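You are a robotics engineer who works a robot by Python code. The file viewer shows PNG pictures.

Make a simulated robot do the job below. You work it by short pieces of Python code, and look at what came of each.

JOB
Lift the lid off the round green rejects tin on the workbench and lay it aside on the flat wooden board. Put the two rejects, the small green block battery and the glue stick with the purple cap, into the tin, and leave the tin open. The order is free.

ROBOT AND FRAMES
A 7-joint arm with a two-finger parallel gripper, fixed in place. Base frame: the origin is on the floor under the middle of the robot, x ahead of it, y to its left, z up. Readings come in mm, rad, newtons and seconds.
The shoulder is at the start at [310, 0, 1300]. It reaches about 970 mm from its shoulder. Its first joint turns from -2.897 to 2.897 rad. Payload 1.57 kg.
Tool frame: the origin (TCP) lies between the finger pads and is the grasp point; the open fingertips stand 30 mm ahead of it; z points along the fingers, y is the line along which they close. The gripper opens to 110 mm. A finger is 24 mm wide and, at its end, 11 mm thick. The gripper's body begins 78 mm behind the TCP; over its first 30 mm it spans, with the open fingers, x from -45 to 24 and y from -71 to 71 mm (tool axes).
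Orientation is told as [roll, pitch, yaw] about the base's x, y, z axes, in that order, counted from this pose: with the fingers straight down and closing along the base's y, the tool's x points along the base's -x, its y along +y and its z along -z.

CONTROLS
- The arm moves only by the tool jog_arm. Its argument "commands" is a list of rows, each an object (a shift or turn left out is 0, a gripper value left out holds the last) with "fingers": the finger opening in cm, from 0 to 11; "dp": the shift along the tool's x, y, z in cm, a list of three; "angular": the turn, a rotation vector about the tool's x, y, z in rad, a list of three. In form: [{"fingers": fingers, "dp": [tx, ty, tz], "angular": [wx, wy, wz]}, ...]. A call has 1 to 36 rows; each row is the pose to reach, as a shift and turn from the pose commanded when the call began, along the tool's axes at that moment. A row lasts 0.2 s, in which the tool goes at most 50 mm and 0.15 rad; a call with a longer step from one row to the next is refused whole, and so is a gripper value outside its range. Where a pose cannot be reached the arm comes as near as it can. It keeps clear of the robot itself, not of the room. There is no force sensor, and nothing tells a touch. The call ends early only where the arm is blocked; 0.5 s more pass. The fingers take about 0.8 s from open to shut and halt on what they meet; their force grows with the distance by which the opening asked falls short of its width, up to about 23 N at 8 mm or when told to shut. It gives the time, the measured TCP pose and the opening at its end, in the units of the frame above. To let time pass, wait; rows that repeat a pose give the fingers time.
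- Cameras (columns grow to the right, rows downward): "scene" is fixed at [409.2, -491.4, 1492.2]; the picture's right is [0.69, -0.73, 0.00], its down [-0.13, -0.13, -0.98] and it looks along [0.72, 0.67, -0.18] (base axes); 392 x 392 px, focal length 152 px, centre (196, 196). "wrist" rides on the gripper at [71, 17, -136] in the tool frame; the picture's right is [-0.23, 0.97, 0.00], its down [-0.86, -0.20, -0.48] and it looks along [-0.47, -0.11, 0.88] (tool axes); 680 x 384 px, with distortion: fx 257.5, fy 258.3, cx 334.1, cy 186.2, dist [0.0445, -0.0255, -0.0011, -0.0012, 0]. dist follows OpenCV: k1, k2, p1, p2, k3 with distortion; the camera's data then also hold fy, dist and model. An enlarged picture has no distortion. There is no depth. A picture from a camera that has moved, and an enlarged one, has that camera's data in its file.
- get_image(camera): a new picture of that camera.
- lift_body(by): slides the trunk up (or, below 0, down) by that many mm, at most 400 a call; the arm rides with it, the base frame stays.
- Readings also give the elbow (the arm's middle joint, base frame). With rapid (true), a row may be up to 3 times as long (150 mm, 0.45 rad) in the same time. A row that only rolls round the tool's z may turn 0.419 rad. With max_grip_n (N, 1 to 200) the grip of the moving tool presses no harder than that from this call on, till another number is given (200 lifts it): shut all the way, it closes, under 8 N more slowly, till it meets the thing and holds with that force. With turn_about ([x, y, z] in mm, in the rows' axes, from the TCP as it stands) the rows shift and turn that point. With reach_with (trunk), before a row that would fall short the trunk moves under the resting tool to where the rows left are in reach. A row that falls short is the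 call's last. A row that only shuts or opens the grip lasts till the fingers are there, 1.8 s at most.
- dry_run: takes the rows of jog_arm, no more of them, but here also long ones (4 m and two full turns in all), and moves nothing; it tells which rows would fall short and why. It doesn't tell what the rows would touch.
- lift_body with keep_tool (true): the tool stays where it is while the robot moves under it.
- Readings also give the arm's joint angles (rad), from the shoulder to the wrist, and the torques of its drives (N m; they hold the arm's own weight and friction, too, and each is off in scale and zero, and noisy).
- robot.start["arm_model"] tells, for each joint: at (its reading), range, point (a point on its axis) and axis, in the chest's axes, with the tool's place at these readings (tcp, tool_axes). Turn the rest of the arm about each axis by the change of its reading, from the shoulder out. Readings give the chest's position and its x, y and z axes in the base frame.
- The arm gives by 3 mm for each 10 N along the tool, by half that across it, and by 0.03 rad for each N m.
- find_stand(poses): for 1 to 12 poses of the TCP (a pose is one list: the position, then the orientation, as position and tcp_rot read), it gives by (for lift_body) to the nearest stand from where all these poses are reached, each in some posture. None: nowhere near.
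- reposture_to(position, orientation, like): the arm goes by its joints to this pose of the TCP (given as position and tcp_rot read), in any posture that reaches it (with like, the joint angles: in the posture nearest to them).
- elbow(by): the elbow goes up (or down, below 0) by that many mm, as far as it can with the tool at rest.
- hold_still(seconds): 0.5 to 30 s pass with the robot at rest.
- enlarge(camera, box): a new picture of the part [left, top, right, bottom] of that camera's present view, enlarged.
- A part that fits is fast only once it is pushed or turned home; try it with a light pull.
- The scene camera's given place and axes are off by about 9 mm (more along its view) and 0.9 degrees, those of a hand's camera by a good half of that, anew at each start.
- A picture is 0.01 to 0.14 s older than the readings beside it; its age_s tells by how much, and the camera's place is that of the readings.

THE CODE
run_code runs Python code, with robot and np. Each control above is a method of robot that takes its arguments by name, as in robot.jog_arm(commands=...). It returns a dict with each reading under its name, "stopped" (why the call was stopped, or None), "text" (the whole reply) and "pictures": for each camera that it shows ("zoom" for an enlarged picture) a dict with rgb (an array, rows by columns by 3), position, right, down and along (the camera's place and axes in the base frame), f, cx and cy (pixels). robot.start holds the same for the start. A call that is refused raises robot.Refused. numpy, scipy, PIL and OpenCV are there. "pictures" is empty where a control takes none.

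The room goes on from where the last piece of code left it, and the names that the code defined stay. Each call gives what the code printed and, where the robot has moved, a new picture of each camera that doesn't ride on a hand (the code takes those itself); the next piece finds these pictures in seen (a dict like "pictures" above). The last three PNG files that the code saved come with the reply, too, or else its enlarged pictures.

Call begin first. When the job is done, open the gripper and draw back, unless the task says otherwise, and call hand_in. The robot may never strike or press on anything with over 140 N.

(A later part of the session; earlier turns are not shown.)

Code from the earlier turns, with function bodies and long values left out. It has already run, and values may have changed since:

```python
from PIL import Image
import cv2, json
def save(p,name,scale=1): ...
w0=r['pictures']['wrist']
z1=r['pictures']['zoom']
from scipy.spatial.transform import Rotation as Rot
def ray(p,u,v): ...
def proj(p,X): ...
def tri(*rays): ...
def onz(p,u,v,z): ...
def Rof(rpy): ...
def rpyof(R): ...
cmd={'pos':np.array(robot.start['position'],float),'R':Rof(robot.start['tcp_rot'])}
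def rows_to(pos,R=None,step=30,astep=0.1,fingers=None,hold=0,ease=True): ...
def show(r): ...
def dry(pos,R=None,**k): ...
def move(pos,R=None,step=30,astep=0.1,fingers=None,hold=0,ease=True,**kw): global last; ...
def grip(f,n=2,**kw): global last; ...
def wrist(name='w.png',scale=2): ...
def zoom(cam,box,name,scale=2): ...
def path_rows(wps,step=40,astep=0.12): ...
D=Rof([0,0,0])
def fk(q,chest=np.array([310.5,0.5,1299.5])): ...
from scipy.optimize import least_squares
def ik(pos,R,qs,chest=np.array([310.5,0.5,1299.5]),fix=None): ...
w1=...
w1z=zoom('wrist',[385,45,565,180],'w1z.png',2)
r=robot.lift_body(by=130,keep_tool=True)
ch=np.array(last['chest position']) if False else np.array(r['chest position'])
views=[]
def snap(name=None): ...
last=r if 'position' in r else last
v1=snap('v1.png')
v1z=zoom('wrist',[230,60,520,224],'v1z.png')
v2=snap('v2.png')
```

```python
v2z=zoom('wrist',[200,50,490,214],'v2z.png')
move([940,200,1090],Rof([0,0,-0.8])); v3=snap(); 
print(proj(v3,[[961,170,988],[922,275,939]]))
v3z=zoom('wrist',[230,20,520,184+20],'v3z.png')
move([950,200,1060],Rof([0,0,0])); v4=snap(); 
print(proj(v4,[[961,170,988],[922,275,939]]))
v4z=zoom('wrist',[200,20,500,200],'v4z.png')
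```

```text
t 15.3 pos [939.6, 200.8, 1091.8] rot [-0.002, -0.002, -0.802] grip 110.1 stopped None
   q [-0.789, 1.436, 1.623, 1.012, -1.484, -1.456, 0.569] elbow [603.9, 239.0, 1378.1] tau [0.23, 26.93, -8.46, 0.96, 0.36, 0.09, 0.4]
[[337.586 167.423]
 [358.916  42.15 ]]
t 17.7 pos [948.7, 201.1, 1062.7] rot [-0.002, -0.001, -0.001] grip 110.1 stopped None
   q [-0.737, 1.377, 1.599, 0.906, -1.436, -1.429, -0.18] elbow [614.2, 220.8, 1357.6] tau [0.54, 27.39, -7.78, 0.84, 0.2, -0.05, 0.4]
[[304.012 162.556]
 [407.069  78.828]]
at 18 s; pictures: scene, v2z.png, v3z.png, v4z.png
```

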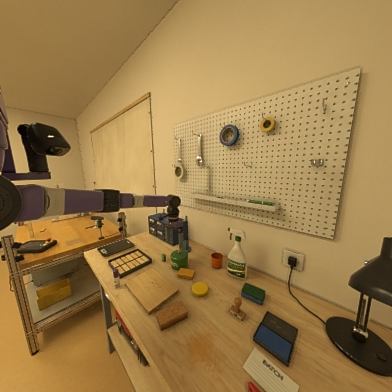

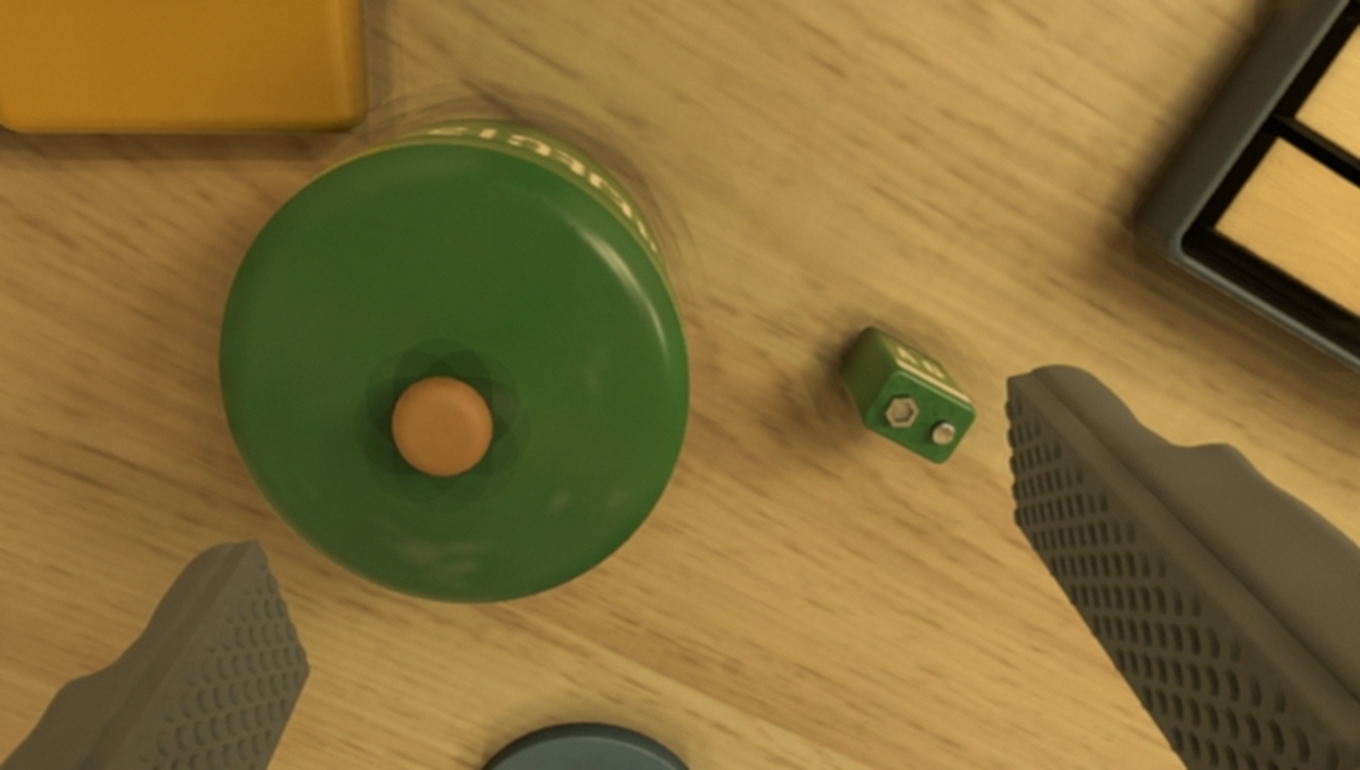

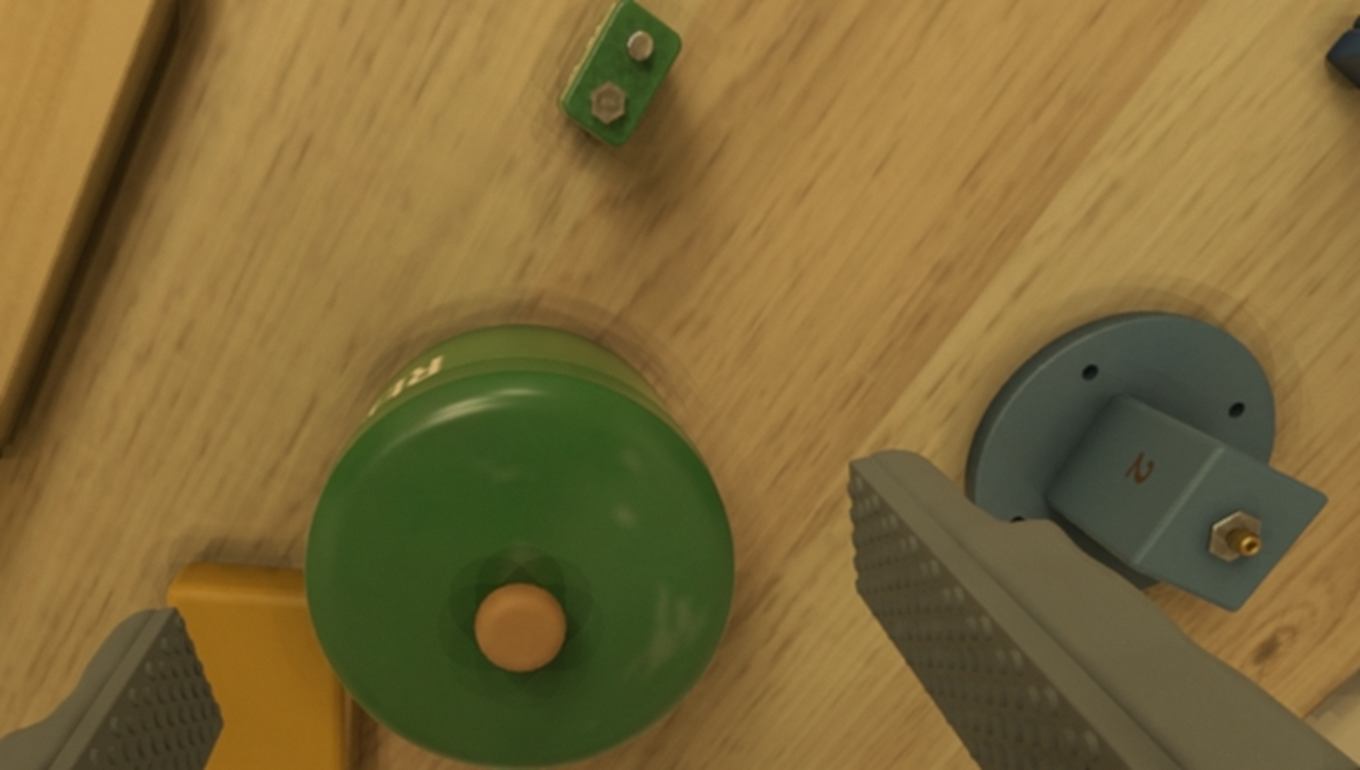

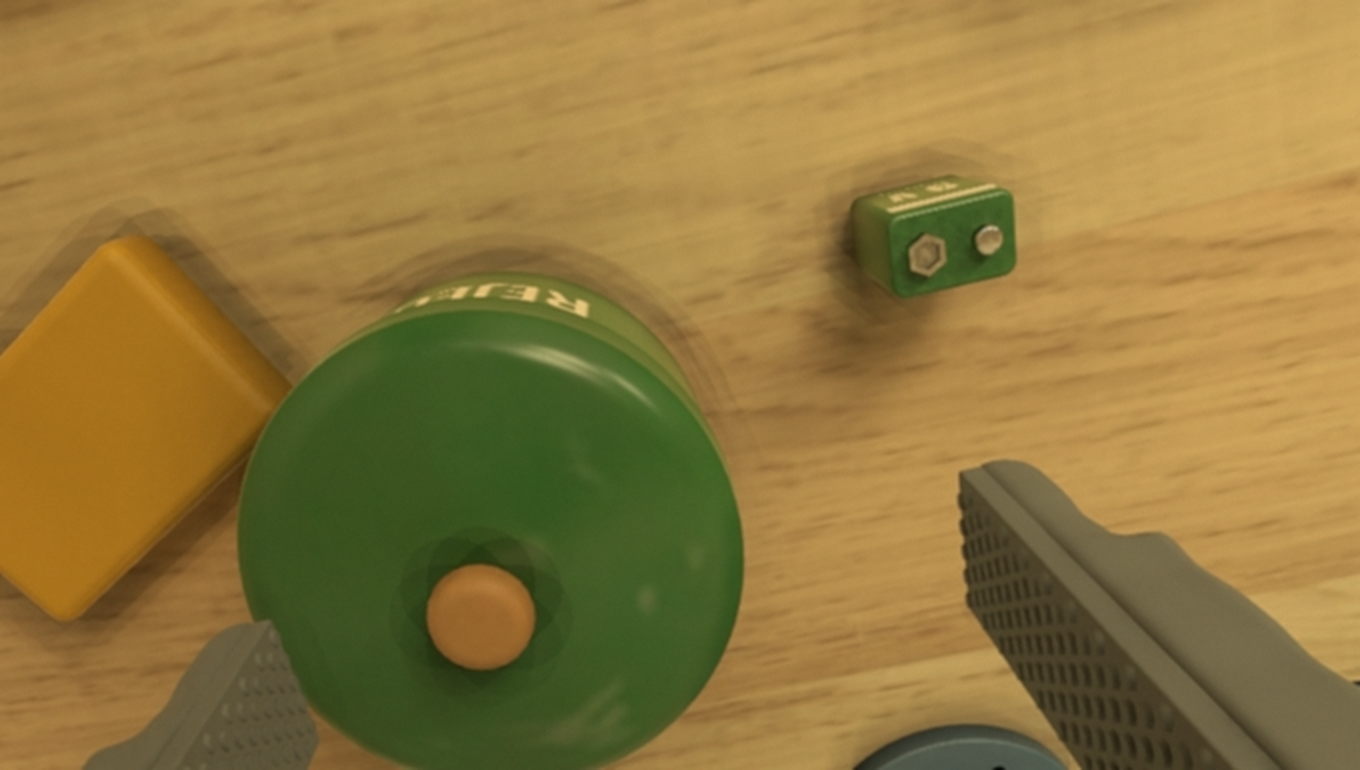

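```python
def tag(p,src): p['tcp']=src['tcp']; p['R']=src['R']
w1['tcp']=np.array([900.5,32.5,1149.5]); w1['R']=Rof([-0.004,0.001,0]); w0['tcp']=np.array(robot.start['position']); w0['R']=Rof(robot.start['tcp_rot'])
tag(w1z,w1);tag(v1z,v1);tag(v2z,v2);tag(v3z,v3);tag(v4z,v4)
obs={'knob':[(w1z,604,552),(v1z,517,452),(v2z,442.5,426.5),(v3z,520.5,627.5),(v4z,481,616.5)],
'hex':[(w1z,1013,201),(v1z,911.5,128),(v2z,901,411),(v3z,608,103),(v4z,927,255)],
'stud':[(w1z,1076,186),(v1z,967,114),(v2z,944,433),(v3z,640,45),(v4z,989,240)]}
obs={k:[(p,u/2,v/2) for p,u,v in o] for k,o in obs.items()}
for k,o in obs.items(): print(k,tri(*[ray(*a) for a in o]))
# SIFT matches
sift=cv2.SIFT_create(contrastThreshold=0.008)
ims=[w1z,v1z,v2z,v3z,v4z]
def feats(p):
    g=cv2.cvtColor(p['rgb'],cv2.COLOR_RGB2GRAY); return sift.detectAndCompute(g,None)
F=[feats(p) for p in ims]
pairs=[]
for i in range(5):
  for j in range(i+1,5):
    m=cv2.BFMatcher().knnMatch(F[i][1],F[j][1],k=2); n=0
    for a,b in m:
        if a.distance<0.7*b.distance:
            ua=np.array(F[i][0][a.queryIdx].pt)+.5;ub=np.array(F[j][0][a.trainIdx].pt)+.5
            X,e=tri(ray(ims[i],*ua),ray(ims[j],*ub))
            if e[0]<3 and 860<X[2]<1000: pairs.append((ims[i],ua,ims[j],ub,X)); n+=1
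    print(i,j,n,end='; ')
print(np.percentile([p[4][2] for p in pairs],[10,25,50,75,90]))
```

```text
knob (array([960.3, 169.6, 991.9]), [0.8, 0.3, 1.1, 1.5, 1.3])
hex (array([921.1, 272.9, 945.2]), [0.7, 0.5, 1.2, 1.2, 1.3])
stud (array([921.1, 286. , 944.5]), [0.6, 0.4, 1.3, 1.1, 1.4])
0 1 177; 0 2 162; 0 3 132; 0 4 167; 1 2 281; 1 3 97; 1 4 251; 2 3 159; 2 4 199; 3 4 178; [890.6  893.5  897.6  903.5  914.06]
at 18 s; pictures: none, as the robot has not moved
```

```python
def corr(p,x):
    R=p['R']; dR=R@Rot.from_rotvec(x[3:6]).as_matrix()@R.T
    q=dict(p); q['position']=np.array(p['position'])+R@x[:3]
    for k in('right','down','along'): q[k]=dR@np.array(p[k])
    return q
PA=[(ray(a,*ua),a['R'],ray(b,*ub),b['R'],X) for a,ua,b,ub,X in pairs]
def pack(PA):
    return [np.array(v) for v in zip(*[(ra[0],ra[1],Ra,rb[0],rb[1],Rb) for ra,Ra,rb,Rb,X in PA])]
oa,da,Ra,ob,db,Rb=pack(PA)
def pts(x):
    dR=Rot.from_rotvec(x[3:6]).as_matrix()
    def c(o,d,R): return o+R@x[:3], np.einsum('nij,jk,nlk,nl->ni',R,dR,R,d)
    o1,d1=c(oa,da,Ra);o2,d2=c(ob,db,Rb)
    n=np.cross(d1,d2);nn=np.linalg.norm(n,axis=1)
    e=np.einsum('ni,ni->n',o2-o1,n)/nn
    t=np.einsum('ni,ni->n',np.cross(o2-o1,d2),n)/nn**2
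    return e,o1+d1*t[:,None],nn
e,X,nn=pts(np.zeros(6)); plane=(X[:,2]<906)&(X[:,2]>884)
def f(x):
    e,X,nn=pts(x)
    return np.concatenate([e/0.4,((X[:,2]-x[6])*nn)[plane]/0.6,x[:3]/3*3,x[3:6]/0.006*3])
s=least_squares(f,np.r_[np.zeros(6),895],loss='soft_l1',x_scale=[1,1,1,.003,.003,.003,1]); xc=s.x; print(xc.round(4))
e,X,nn=pts(xc); print(np.median(abs(e)),np.percentile(X[plane,2],[10,25,50,75,90]))
for k,o in obs.items(): print(k,tri(*[ray(corr(p,xc),u,v) for p,u,v in o]))
# finger tips in the tool frame
for nm,p in (('raw',v4),('corr',corr(v4,xc))):
    tips=[v4['tcp']+v4['R']@np.array([sx*10,sy*55,30]) for sy in(1,-1) for sx in (1,-1)]
    pz=v4z if nm=='raw' else corr(v4z,xc)
    print(nm,(proj(pz,tips)*2).round(0).tolist())
```

```text
[  6.79   -0.634 -45.316   0.001  -0.015  -0.    941.56 ]
0.17868270487869503 [936.188 939.219 941.171 942.656 944.017]
knob (array([ 958.6,  168.8, 1036.3]), [0.5, 0.2, 1.0, 0.3, 0.3])
hex (array([919.5, 273.1, 988.8]), [0.4, 0.2, 0.9, 0.2, 0.2])
stud (array([919.5, 286.2, 988.1]), [0.3, 0.2, 0.6, 0.3, 0.2])
raw [[963.0, 471.0], [974.0, 593.0], [267.0, 625.0], [311.0, 731.0]]
corr [[901.0, 417.0], [912.0, 517.0], [342.0, 544.0], [375.0, 633.0]]
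at 18 s; pictures: none, as the robot has not moved
```

```python
tipobs=np.array([[960,473],[967,603],[270,621],[318,738]])/2
def f(x):
    e,X,nn=pts(x)
    tips=[v4['tcp']+v4['R']@np.array([sx*x[7],sy*55,30]) for sy in(1,-1) for sx in (1,-1)]
    et=(proj(corr(v4z,x),tips)-tipobs).ravel()
    rob=lambda a: np.sign(a)*np.sqrt(2*(np.sqrt(1+a*a)-1))
    return np.concatenate([rob(e/0.4)*0.15,rob(((X[:,2]-x[6])*nn)[plane]/0.6)*0.15,x[:3]/3,x[3:6]/0.006,et/1.5])
s=least_squares(f,np.r_[np.zeros(6),895,10.5],x_scale=[1,1,1,.003,.003,.003,1,1]); xc=s.x; print(xc.round(4).tolist(),s.fun[-8:]*1.5)
e,X,nn=pts(xc); print(np.median(abs(e)),np.percentile(X[plane,2],[10,25,50,75,90]))
for k,o in obs.items(): print(k,tri(*[ray(corr(p,xc),u,v) for p,u,v in o]))
```

```text
[3.8875, 1.0988, -2.8997, 0.0059, -0.0075, 0.0034, 896.779, 11.1658] [-0.498  0.224  1.844  1.209  3.831  1.712  3.809  0.778]
0.3096180138727287 [889.662 892.419 895.441 898.213 900.214]
knob (array([959.5, 168.7, 993. ]), [0.2, 0.3, 0.6, 0.6, 0.8])
hex (array([920.5, 273.2, 944.8]), [0.1, 0.3, 0.7, 0.4, 0.8])
stud (array([920.6, 286.4, 944. ]), [0.2, 0.2, 0.4, 0.4, 0.8])
at 18 s; pictures: none, as the robot has not moved
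```

```python
def circ(c,r,z,n=90):
    a=np.linspace(0,2*np.pi,n); return np.stack([c[0]+r*np.cos(a),c[1]+r*np.sin(a),np.full(n,z)],1)
def overlay(p,curves,name,scale=2,off=(0,0)):
    im=cv2.resize(p['rgb'],None,fx=scale,fy=scale,interpolation=cv2.INTER_CUBIC)
    cols=[(255,0,0),(0,255,255),(255,0,255),(255,255,0),(255,255,255),(0,0,255),(0,255,0)]
    for i,c in enumerate(curves):
        uv=((proj(p,c)+off)*scale-0.5)
        cv2.polylines(im,[(uv*16).astype(np.int32)],False,cols[i%7],1,cv2.LINE_AA,4)
    Image.fromarray(im).save(name)
kc=(960,169.3)
cur=[circ(kc,10.5,989),circ(kc,5,975),circ(kc,55,966),circ(kc,55,950),circ(kc,52.5,895)]
off=np.array([191,107])-proj(z1,[960,169.3,989])[0]; print(off)
overlay(z1,cur,'o1.png',3,off); overlay(w1z,cur,'o2.png'); overlay(v3z,cur,'o3.png')
```

```text
[1.291 1.421]
at 18 s; pictures: o1.png, o2.png, o3.png
```

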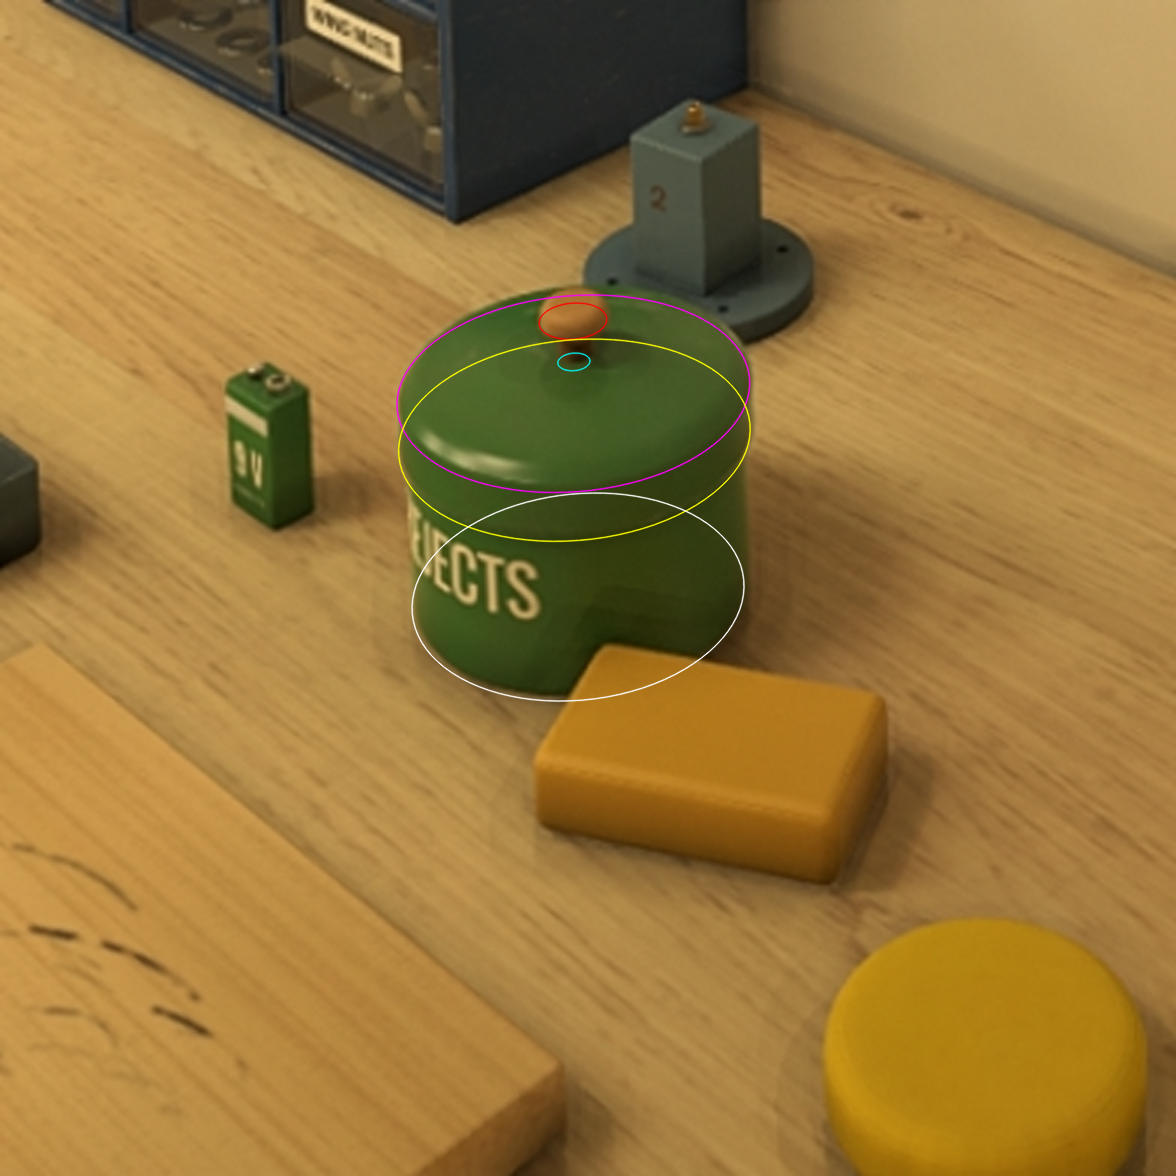

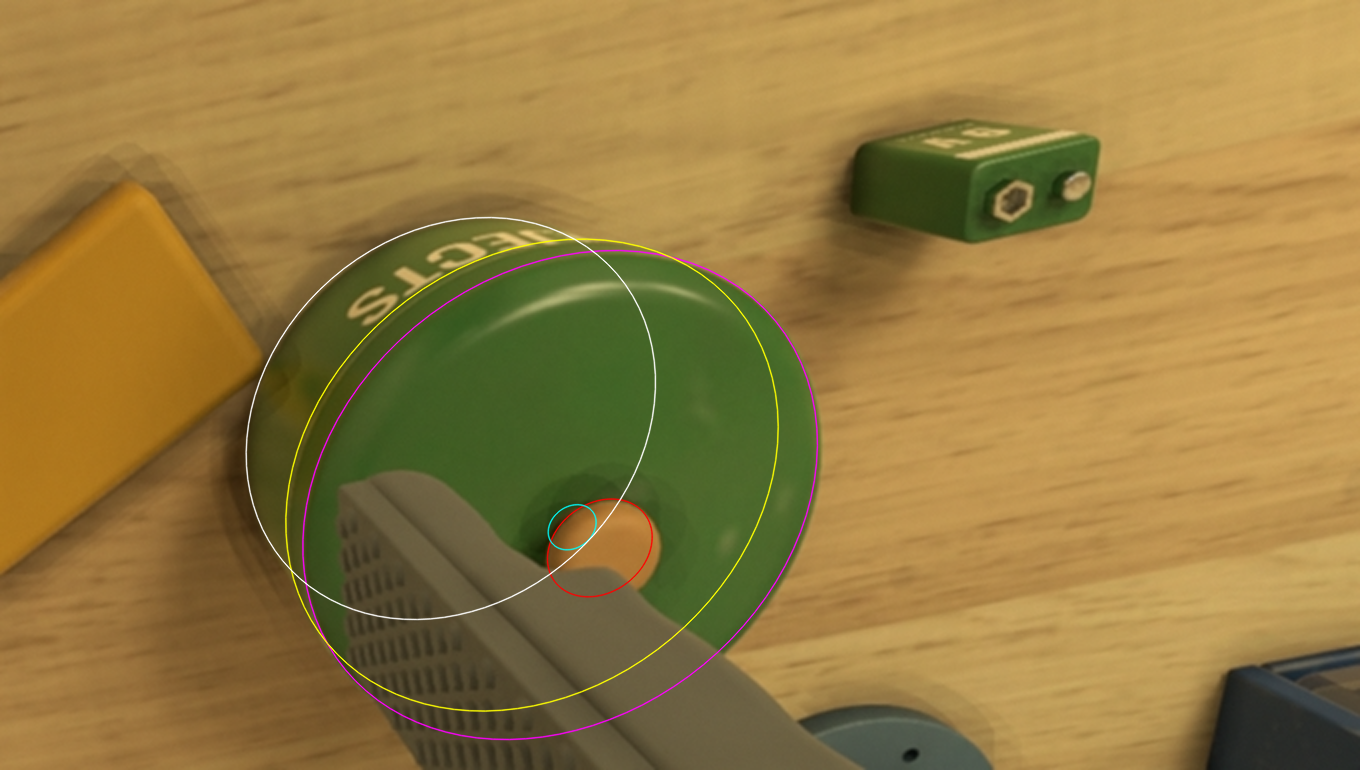

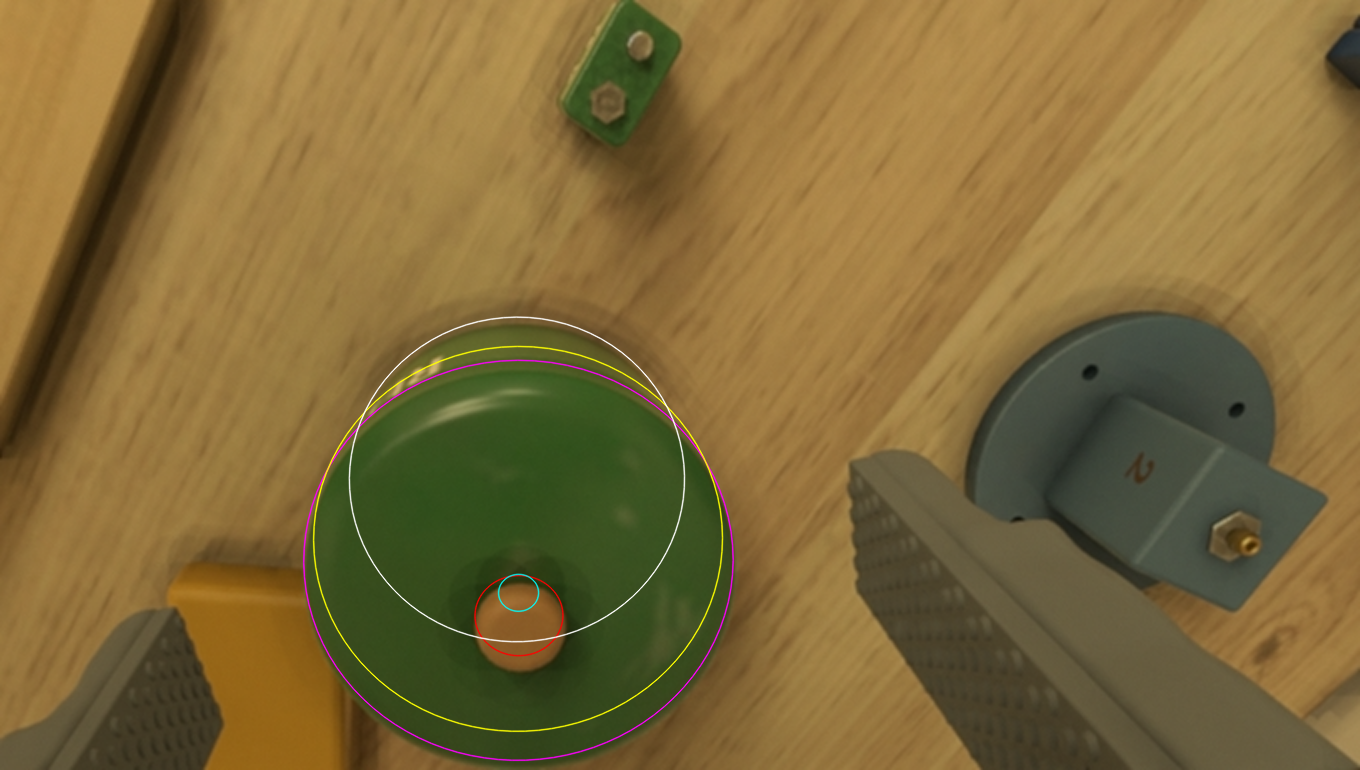

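```python
print(robot.dry_run(commands=path_rows([([950,200,1120],D),([740,130,1120],D),([680,270,1100],D)]))['text'])
move([950,200,1120],D)
move([730,130,1120],D); v5=snap('v5.png'); v5z=zoom('wrist',[180,0,600,237],'v5z.png'); tag(v5z,v5)
move([660,270,1090],D); v6=snap(); v6z=zoom('wrist',[130,0,480,198],'v6z.png'); tag(v6z,v6)
```

```text
every row is in reach
t 18.9 pos [949.9, 200.4, 1122.4] rot [-0.002, -0.001, -0.001] grip 110.1 stopped None
   q [-0.763, 1.459, 1.573, 0.972, -1.482, -1.504, -0.209] elbow [609.7, 235.2, 1393.0] tau [0.79, 27.68, -8.36, 0.39, 0.23, -0.09, 0.39]
t 21.2 pos [729.2, 128.3, 1121.2] rot [-0.002, -0.003, -0.001] grip 110.1 stopped None
   q [-1.246, 1.424, 1.66, 2.04, -1.4, -1.557, -0.799] elbow [463.6, 344.2, 1377.6] tau [0.81, 19.5, -9.78, 0.88, 0.23, -0.09, 0.4]
t 23.2 pos [659.4, 270.4, 1091.8] rot [-0.004, -0.001, -0.003] grip 110.1 stopped None
   q [-1.599, 1.436, 1.737, 2.014, -1.381, -1.478, -0.431] elbow [337.8, 377.9, 1373.9] tau [0.87, 20.38, -9.93, 1.33, 0.32, -0.1, 0.31]
at 23 s; pictures: scene, v5.png, v5z.png, v6z.png
```

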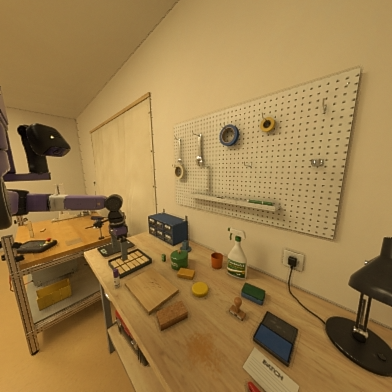

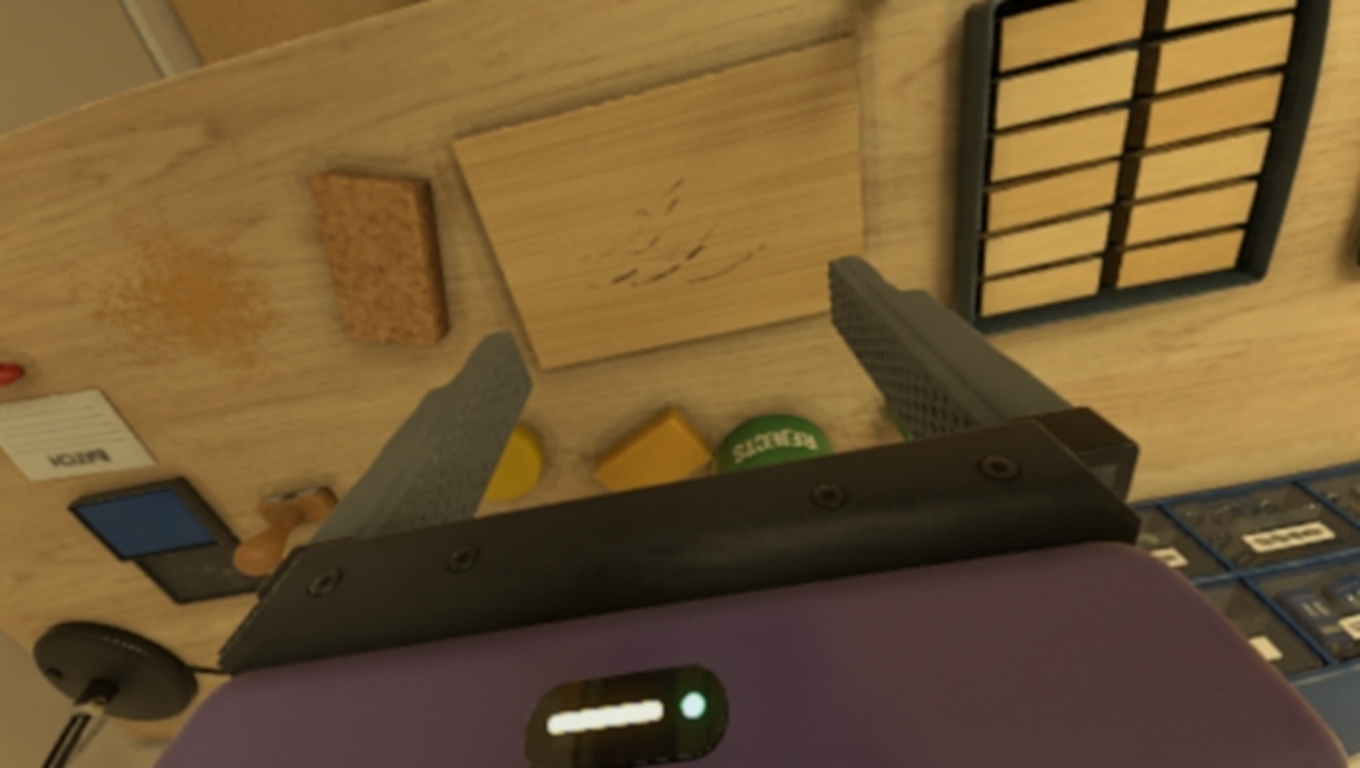

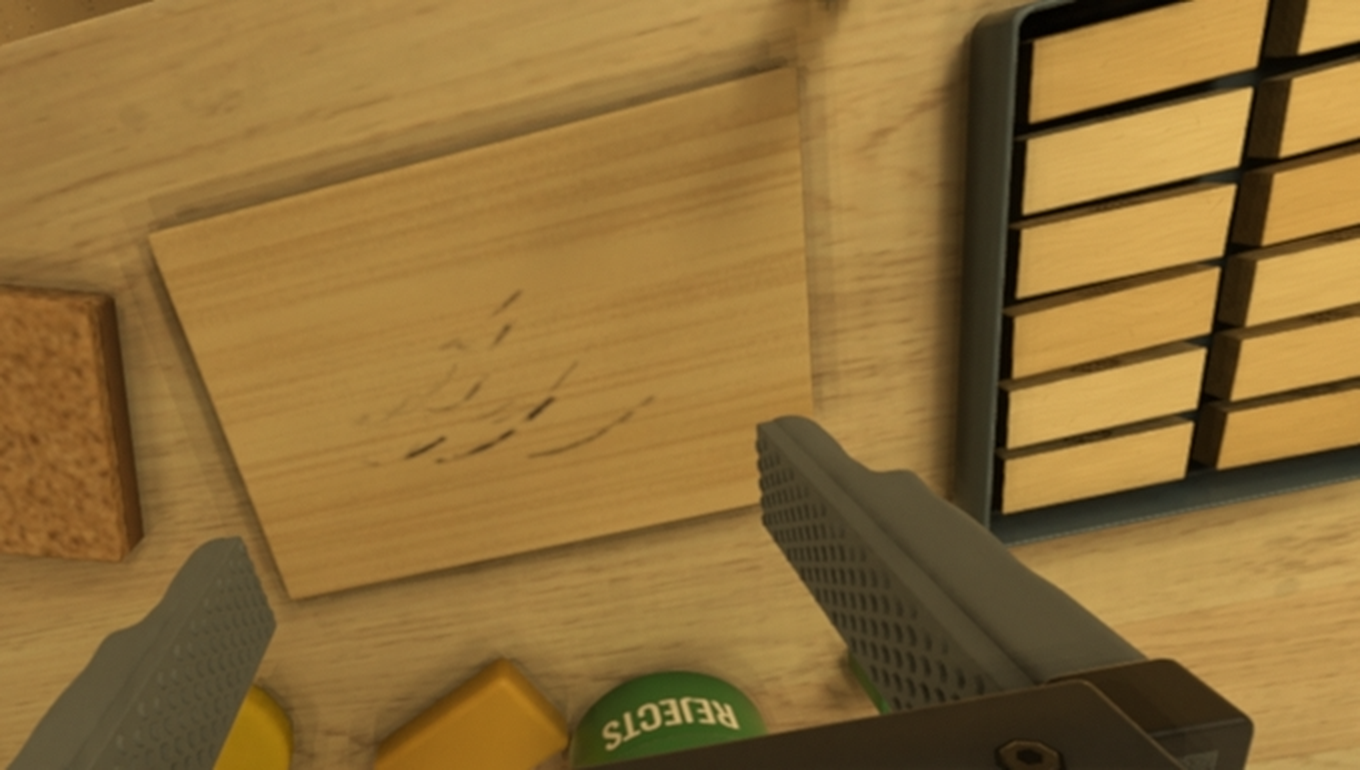

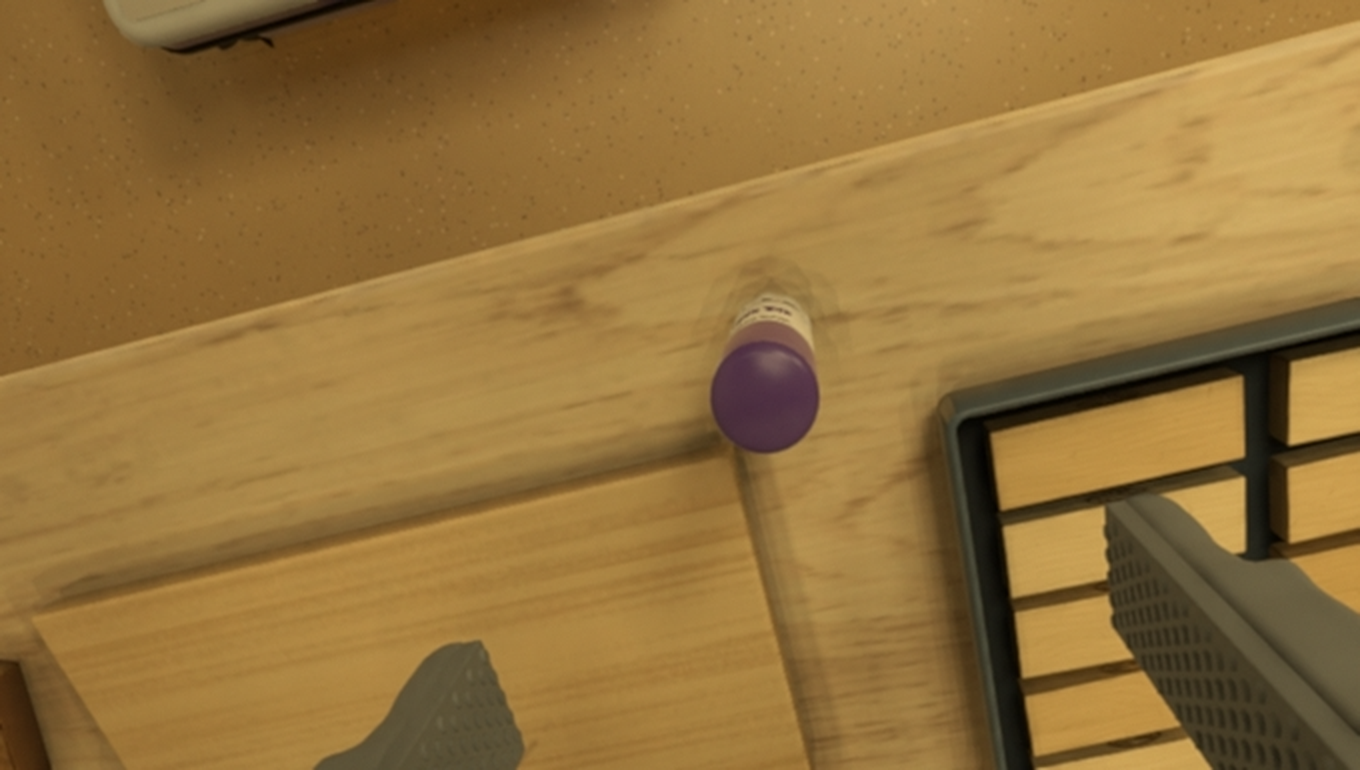

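```python
def T(*o):
    a=tri(*[ray(p,u/2,v/2) for p,u,v in o]); b=tri(*[ray(corr(p,xc),u/2,v/2) for p,u,v in o]); print('  raw',a,' corr',b); return b[0]
print('board near-left');T((v5z,795,67),(v6z,733,453),(w0,1106,209))
print('board near-right');T((v5z,149,236),(v6z,33,616))
print('board far-right');T((v5z,292,597),(v1,343,83),(w1,608,82))
move([650,170,1090],D); v7=snap(); print(proj(v7,[625,268,985])); v7z=zoom('wrist',[380,0,640,147],'v7z.png'); tag(v7z,v7)
```

```text
board near-left
  raw (array([659.5, 250.2, 913.3]), [1.0, 0.6, 0.7])  corr (array([659.2, 248.8, 915. ]), [1.7, 0.7, 2.3])
board near-right
  raw (array([657.7,  11.7, 917.6]), [0.4, 0.4])  corr (array([655.5,  11.3, 923. ]), [0.0, 0.0])
board far-right
  raw (array([816.2,  10.3, 912.1]), [1.2, 1.0, 0.3])  corr (array([814.7,   9.3, 916.3]), [1.9, 1.6, 0.6])
t 25.3 pos [651.0, 172.3, 1092.9] rot [-0.004, -0.001, -0.001] grip 110.1 stopped None
   q [-1.496, 1.4, 1.754, 2.215, -1.326, -1.529, -0.738] elbow [376.0, 372.0, 1360.3] tau [0.17, 17.83, -8.78, 1.38, 0.24, 0.06, 0.41]
[[438.663  76.88 ]]
at 25 s; pictures: scene, v7z.png
```

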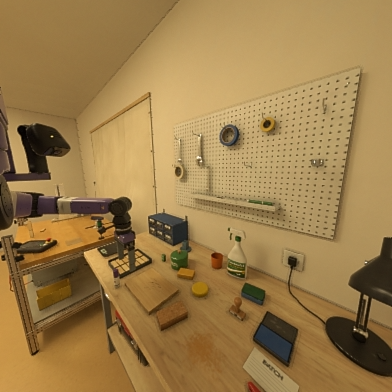

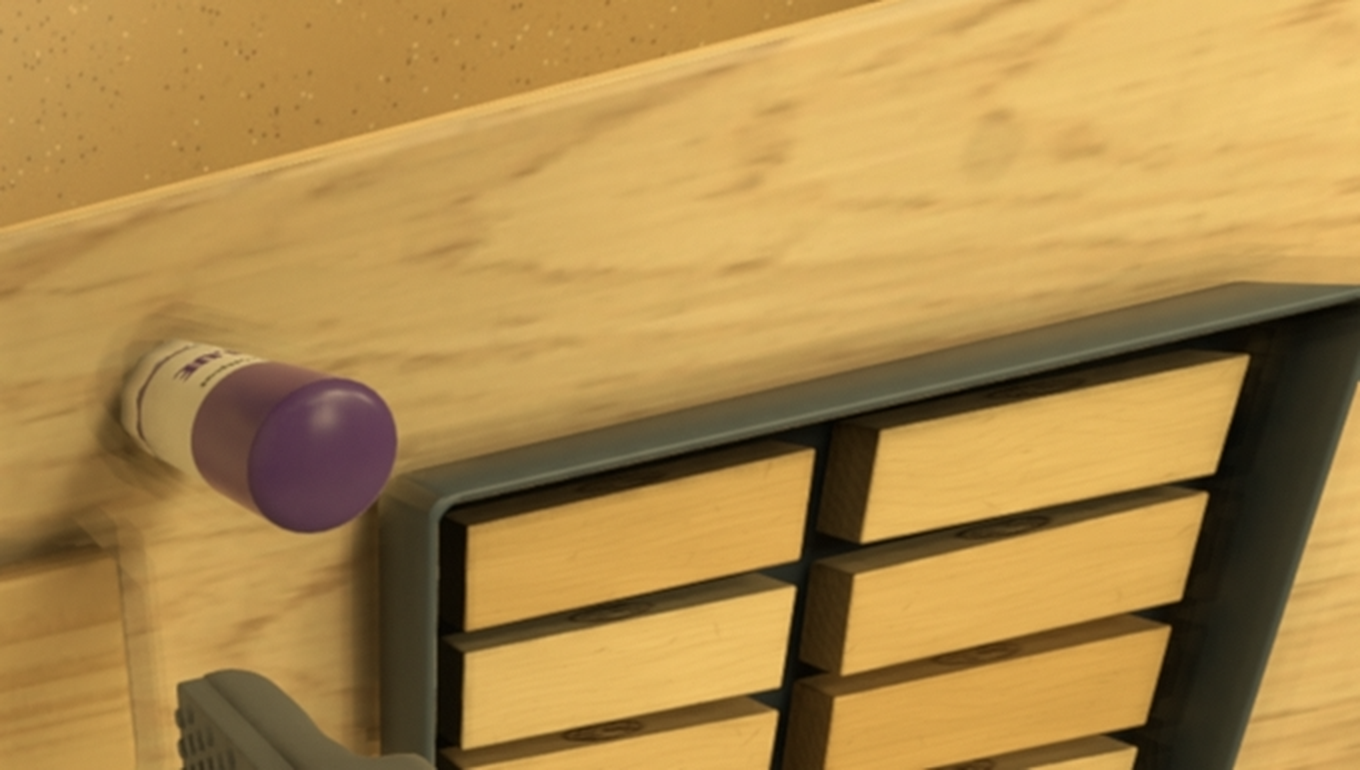

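```python
print('cap');gc=T((v6z,765,397),(v7z,323,454))
print('glue base',onz(v7z,168/2,402/2,896),onz(v6z,774/2,327/2,896))
move([740,170,1120],D)
move([960,169,1100],D,fingers=4.5)
move([960,169,1040],D,step=20)
p=snap(); pz=zoom('wrist',[230,100,450,224],'a.png'); tag(pz,p)
overlay(pz,[circ(kc,10.5,992),circ(last['position'],10.5,992)],'a.png')
sz=zoom('scene',[155,225,205,275],'b.png')
```

```text
cap
  raw (array([631.5, 269.7, 991.5]), [0.1, 0.1])  corr (array([629.5, 269.2, 994.3]), [0.0, 0.0])
glue base [632.5 268.5 896. ] [629.4 270.7 896. ]
t 26.9 pos [740.1, 172.9, 1121.9] rot [-0.004, 0.001, -0.001] grip 110.1 stopped None
   q [-1.293, 1.422, 1.648, 1.951, -1.407, -1.555, -0.663] elbow [448.7, 351.5, 1375.3] tau [-0.34, 20.5, -9.82, 1.39, 0.38, 0.06, 0.31]
t 29.4 pos [958.5, 170.7, 1101.0] rot [-0.001, -0.001, 0.003] grip 45.4 stopped None
   q [-0.705, 1.414, 1.548, 0.944, -1.431, -1.497, -0.246] elbow [622.2, 214.5, 1376.7] tau [0.9, 27.15, -7.55, 0.54, 0.4, 0.07, 0.37]
t 31.0 pos [958.8, 170.6, 1041.7] rot [-0.001, -0.001, 0.003] grip 45.4 stopped None
   q [-0.672, 1.335, 1.581, 0.862, -1.398, -1.408, -0.208] elbow [625.4, 199.1, 1347.1] tau [-0.14, 28.24, -7.17, 1.27, 0.33, 0.01, 0.32]
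at 31 s; pictures: scene, a.png, b.png
```

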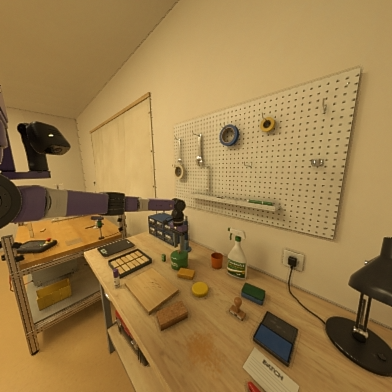

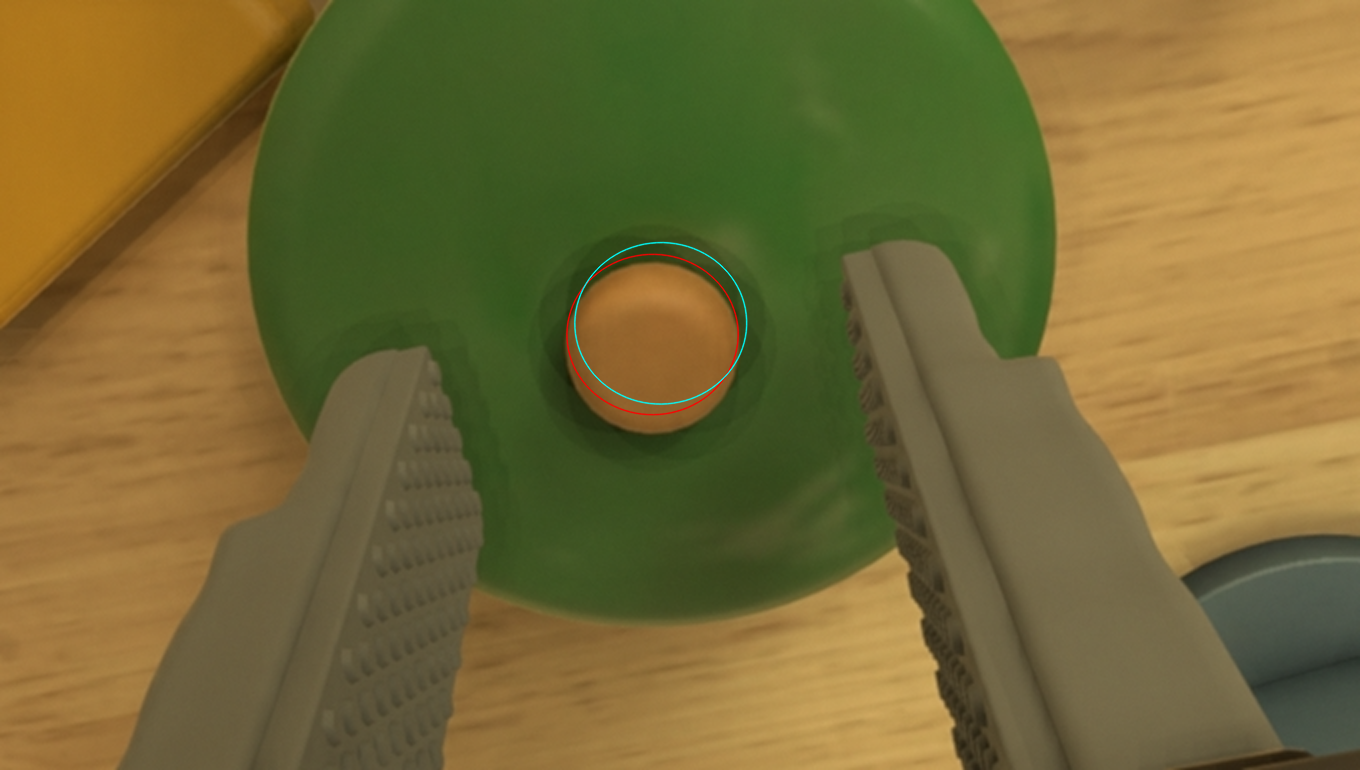

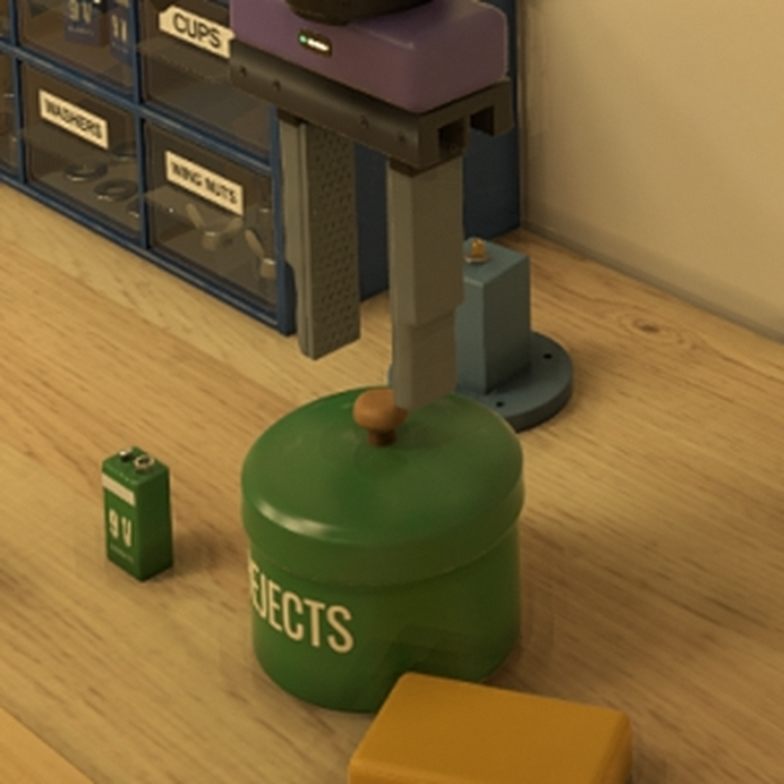

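```python
move([962,167.7,1030],D,step=10)
move([962,167.7,1014.5],D,step=8)
p=snap(); pz=zoom('wrist',[230,110,450,234],'a.png'); tag(pz,p)
overlay(pz,[circ(kc,10.5,994),circ(last['position'],10.5,994)],'a.png')
sz=zoom('scene',[163,235,198,270],'b.png')
```

```text
t 32.1 pos [961.7, 169.6, 1032.4] rot [-0.001, -0.001, 0.003] grip 45.4 stopped None
   q [-0.651, 1.321, 1.58, 0.822, -1.393, -1.395, -0.19] elbow [626.7, 194.8, 1342.0] tau [-0.24, 27.45, -6.59, 1.25, 0.36, 0.04, 0.34]
t 33.4 pos [962.2, 167.8, 1016.1] rot [-0.001, -0.001, 0.003] grip 45.4 stopped None
   q [-0.634, 1.297, 1.578, 0.784, -1.381, -1.374, -0.173] elbow [626.7, 190.3, 1331.6] tau [0.0, 27.73, -6.7, 1.31, 0.31, -0.04, 0.36]
at 33 s; pictures: scene, a.png, b.png
```

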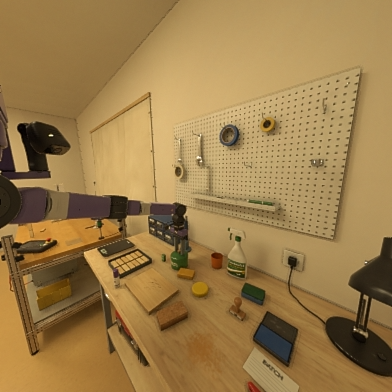

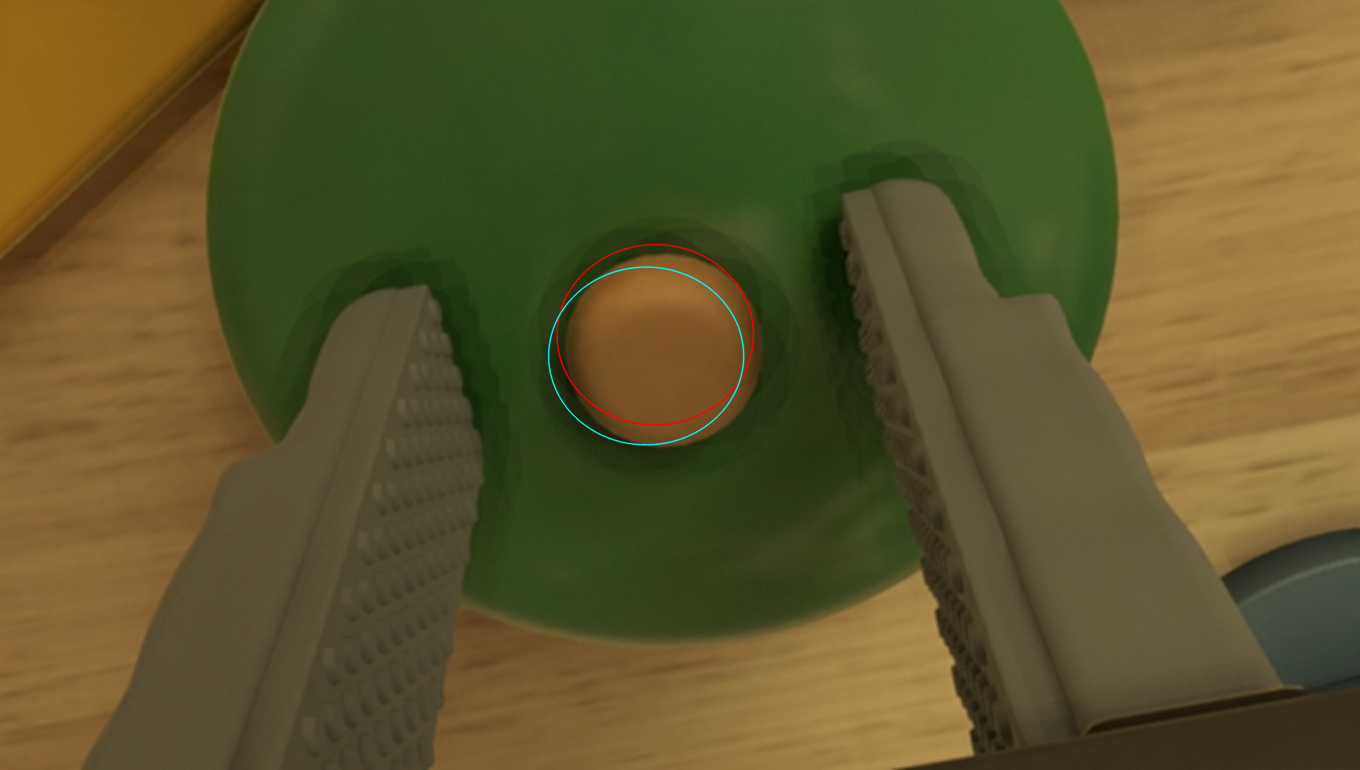

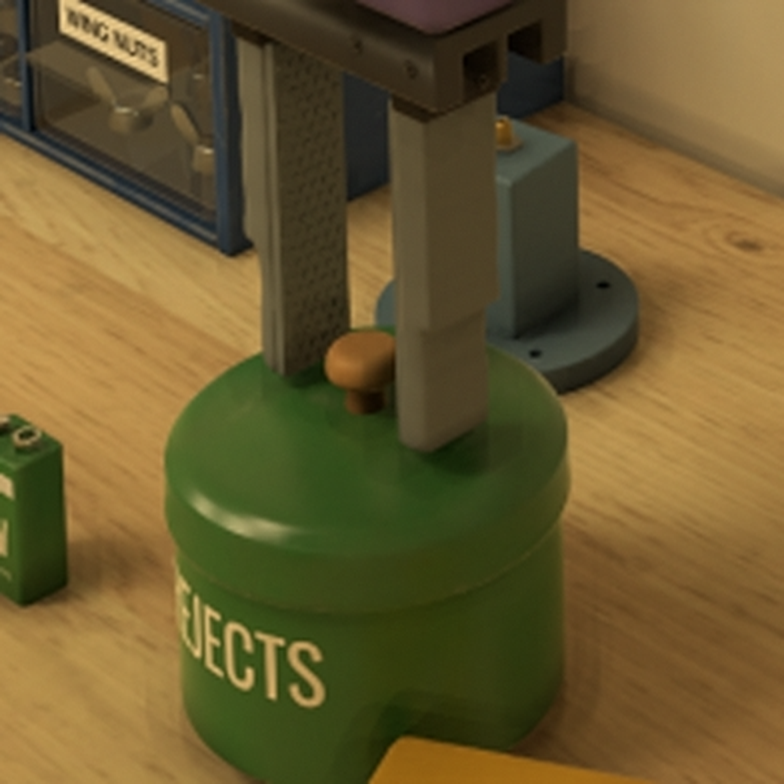

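```python
move([960.3,170.6,1015],D,hold=1)
grip(2.8)
p=snap(); pz=zoom('wrist',[230,110,450,234],'a.png')
```

```text
t 33.8 pos [959.4, 171.3, 1015.6] rot [-0.001, -0.001, 0.003] grip 45.4 stopped None
   q [-0.642, 1.297, 1.576, 0.789, -1.379, -1.374, -0.171] elbow [626.5, 188.4, 1333.8] tau [0.34, 27.5, -6.71, 1.36, 0.33, -0.02, 0.35]
t 34.8 pos [959.5, 171.3, 1015.9] rot [-0.001, -0.001, 0.003] grip 28.4 stopped None
   q [-0.641, 1.299, 1.576, 0.787, -1.379, -1.375, -0.169] elbow [626.5, 188.4, 1333.8] tau [0.31, 27.95, -7.0, 1.12, 0.32, -0.01, 0.37]
at 35 s; pictures: scene, a.png
```

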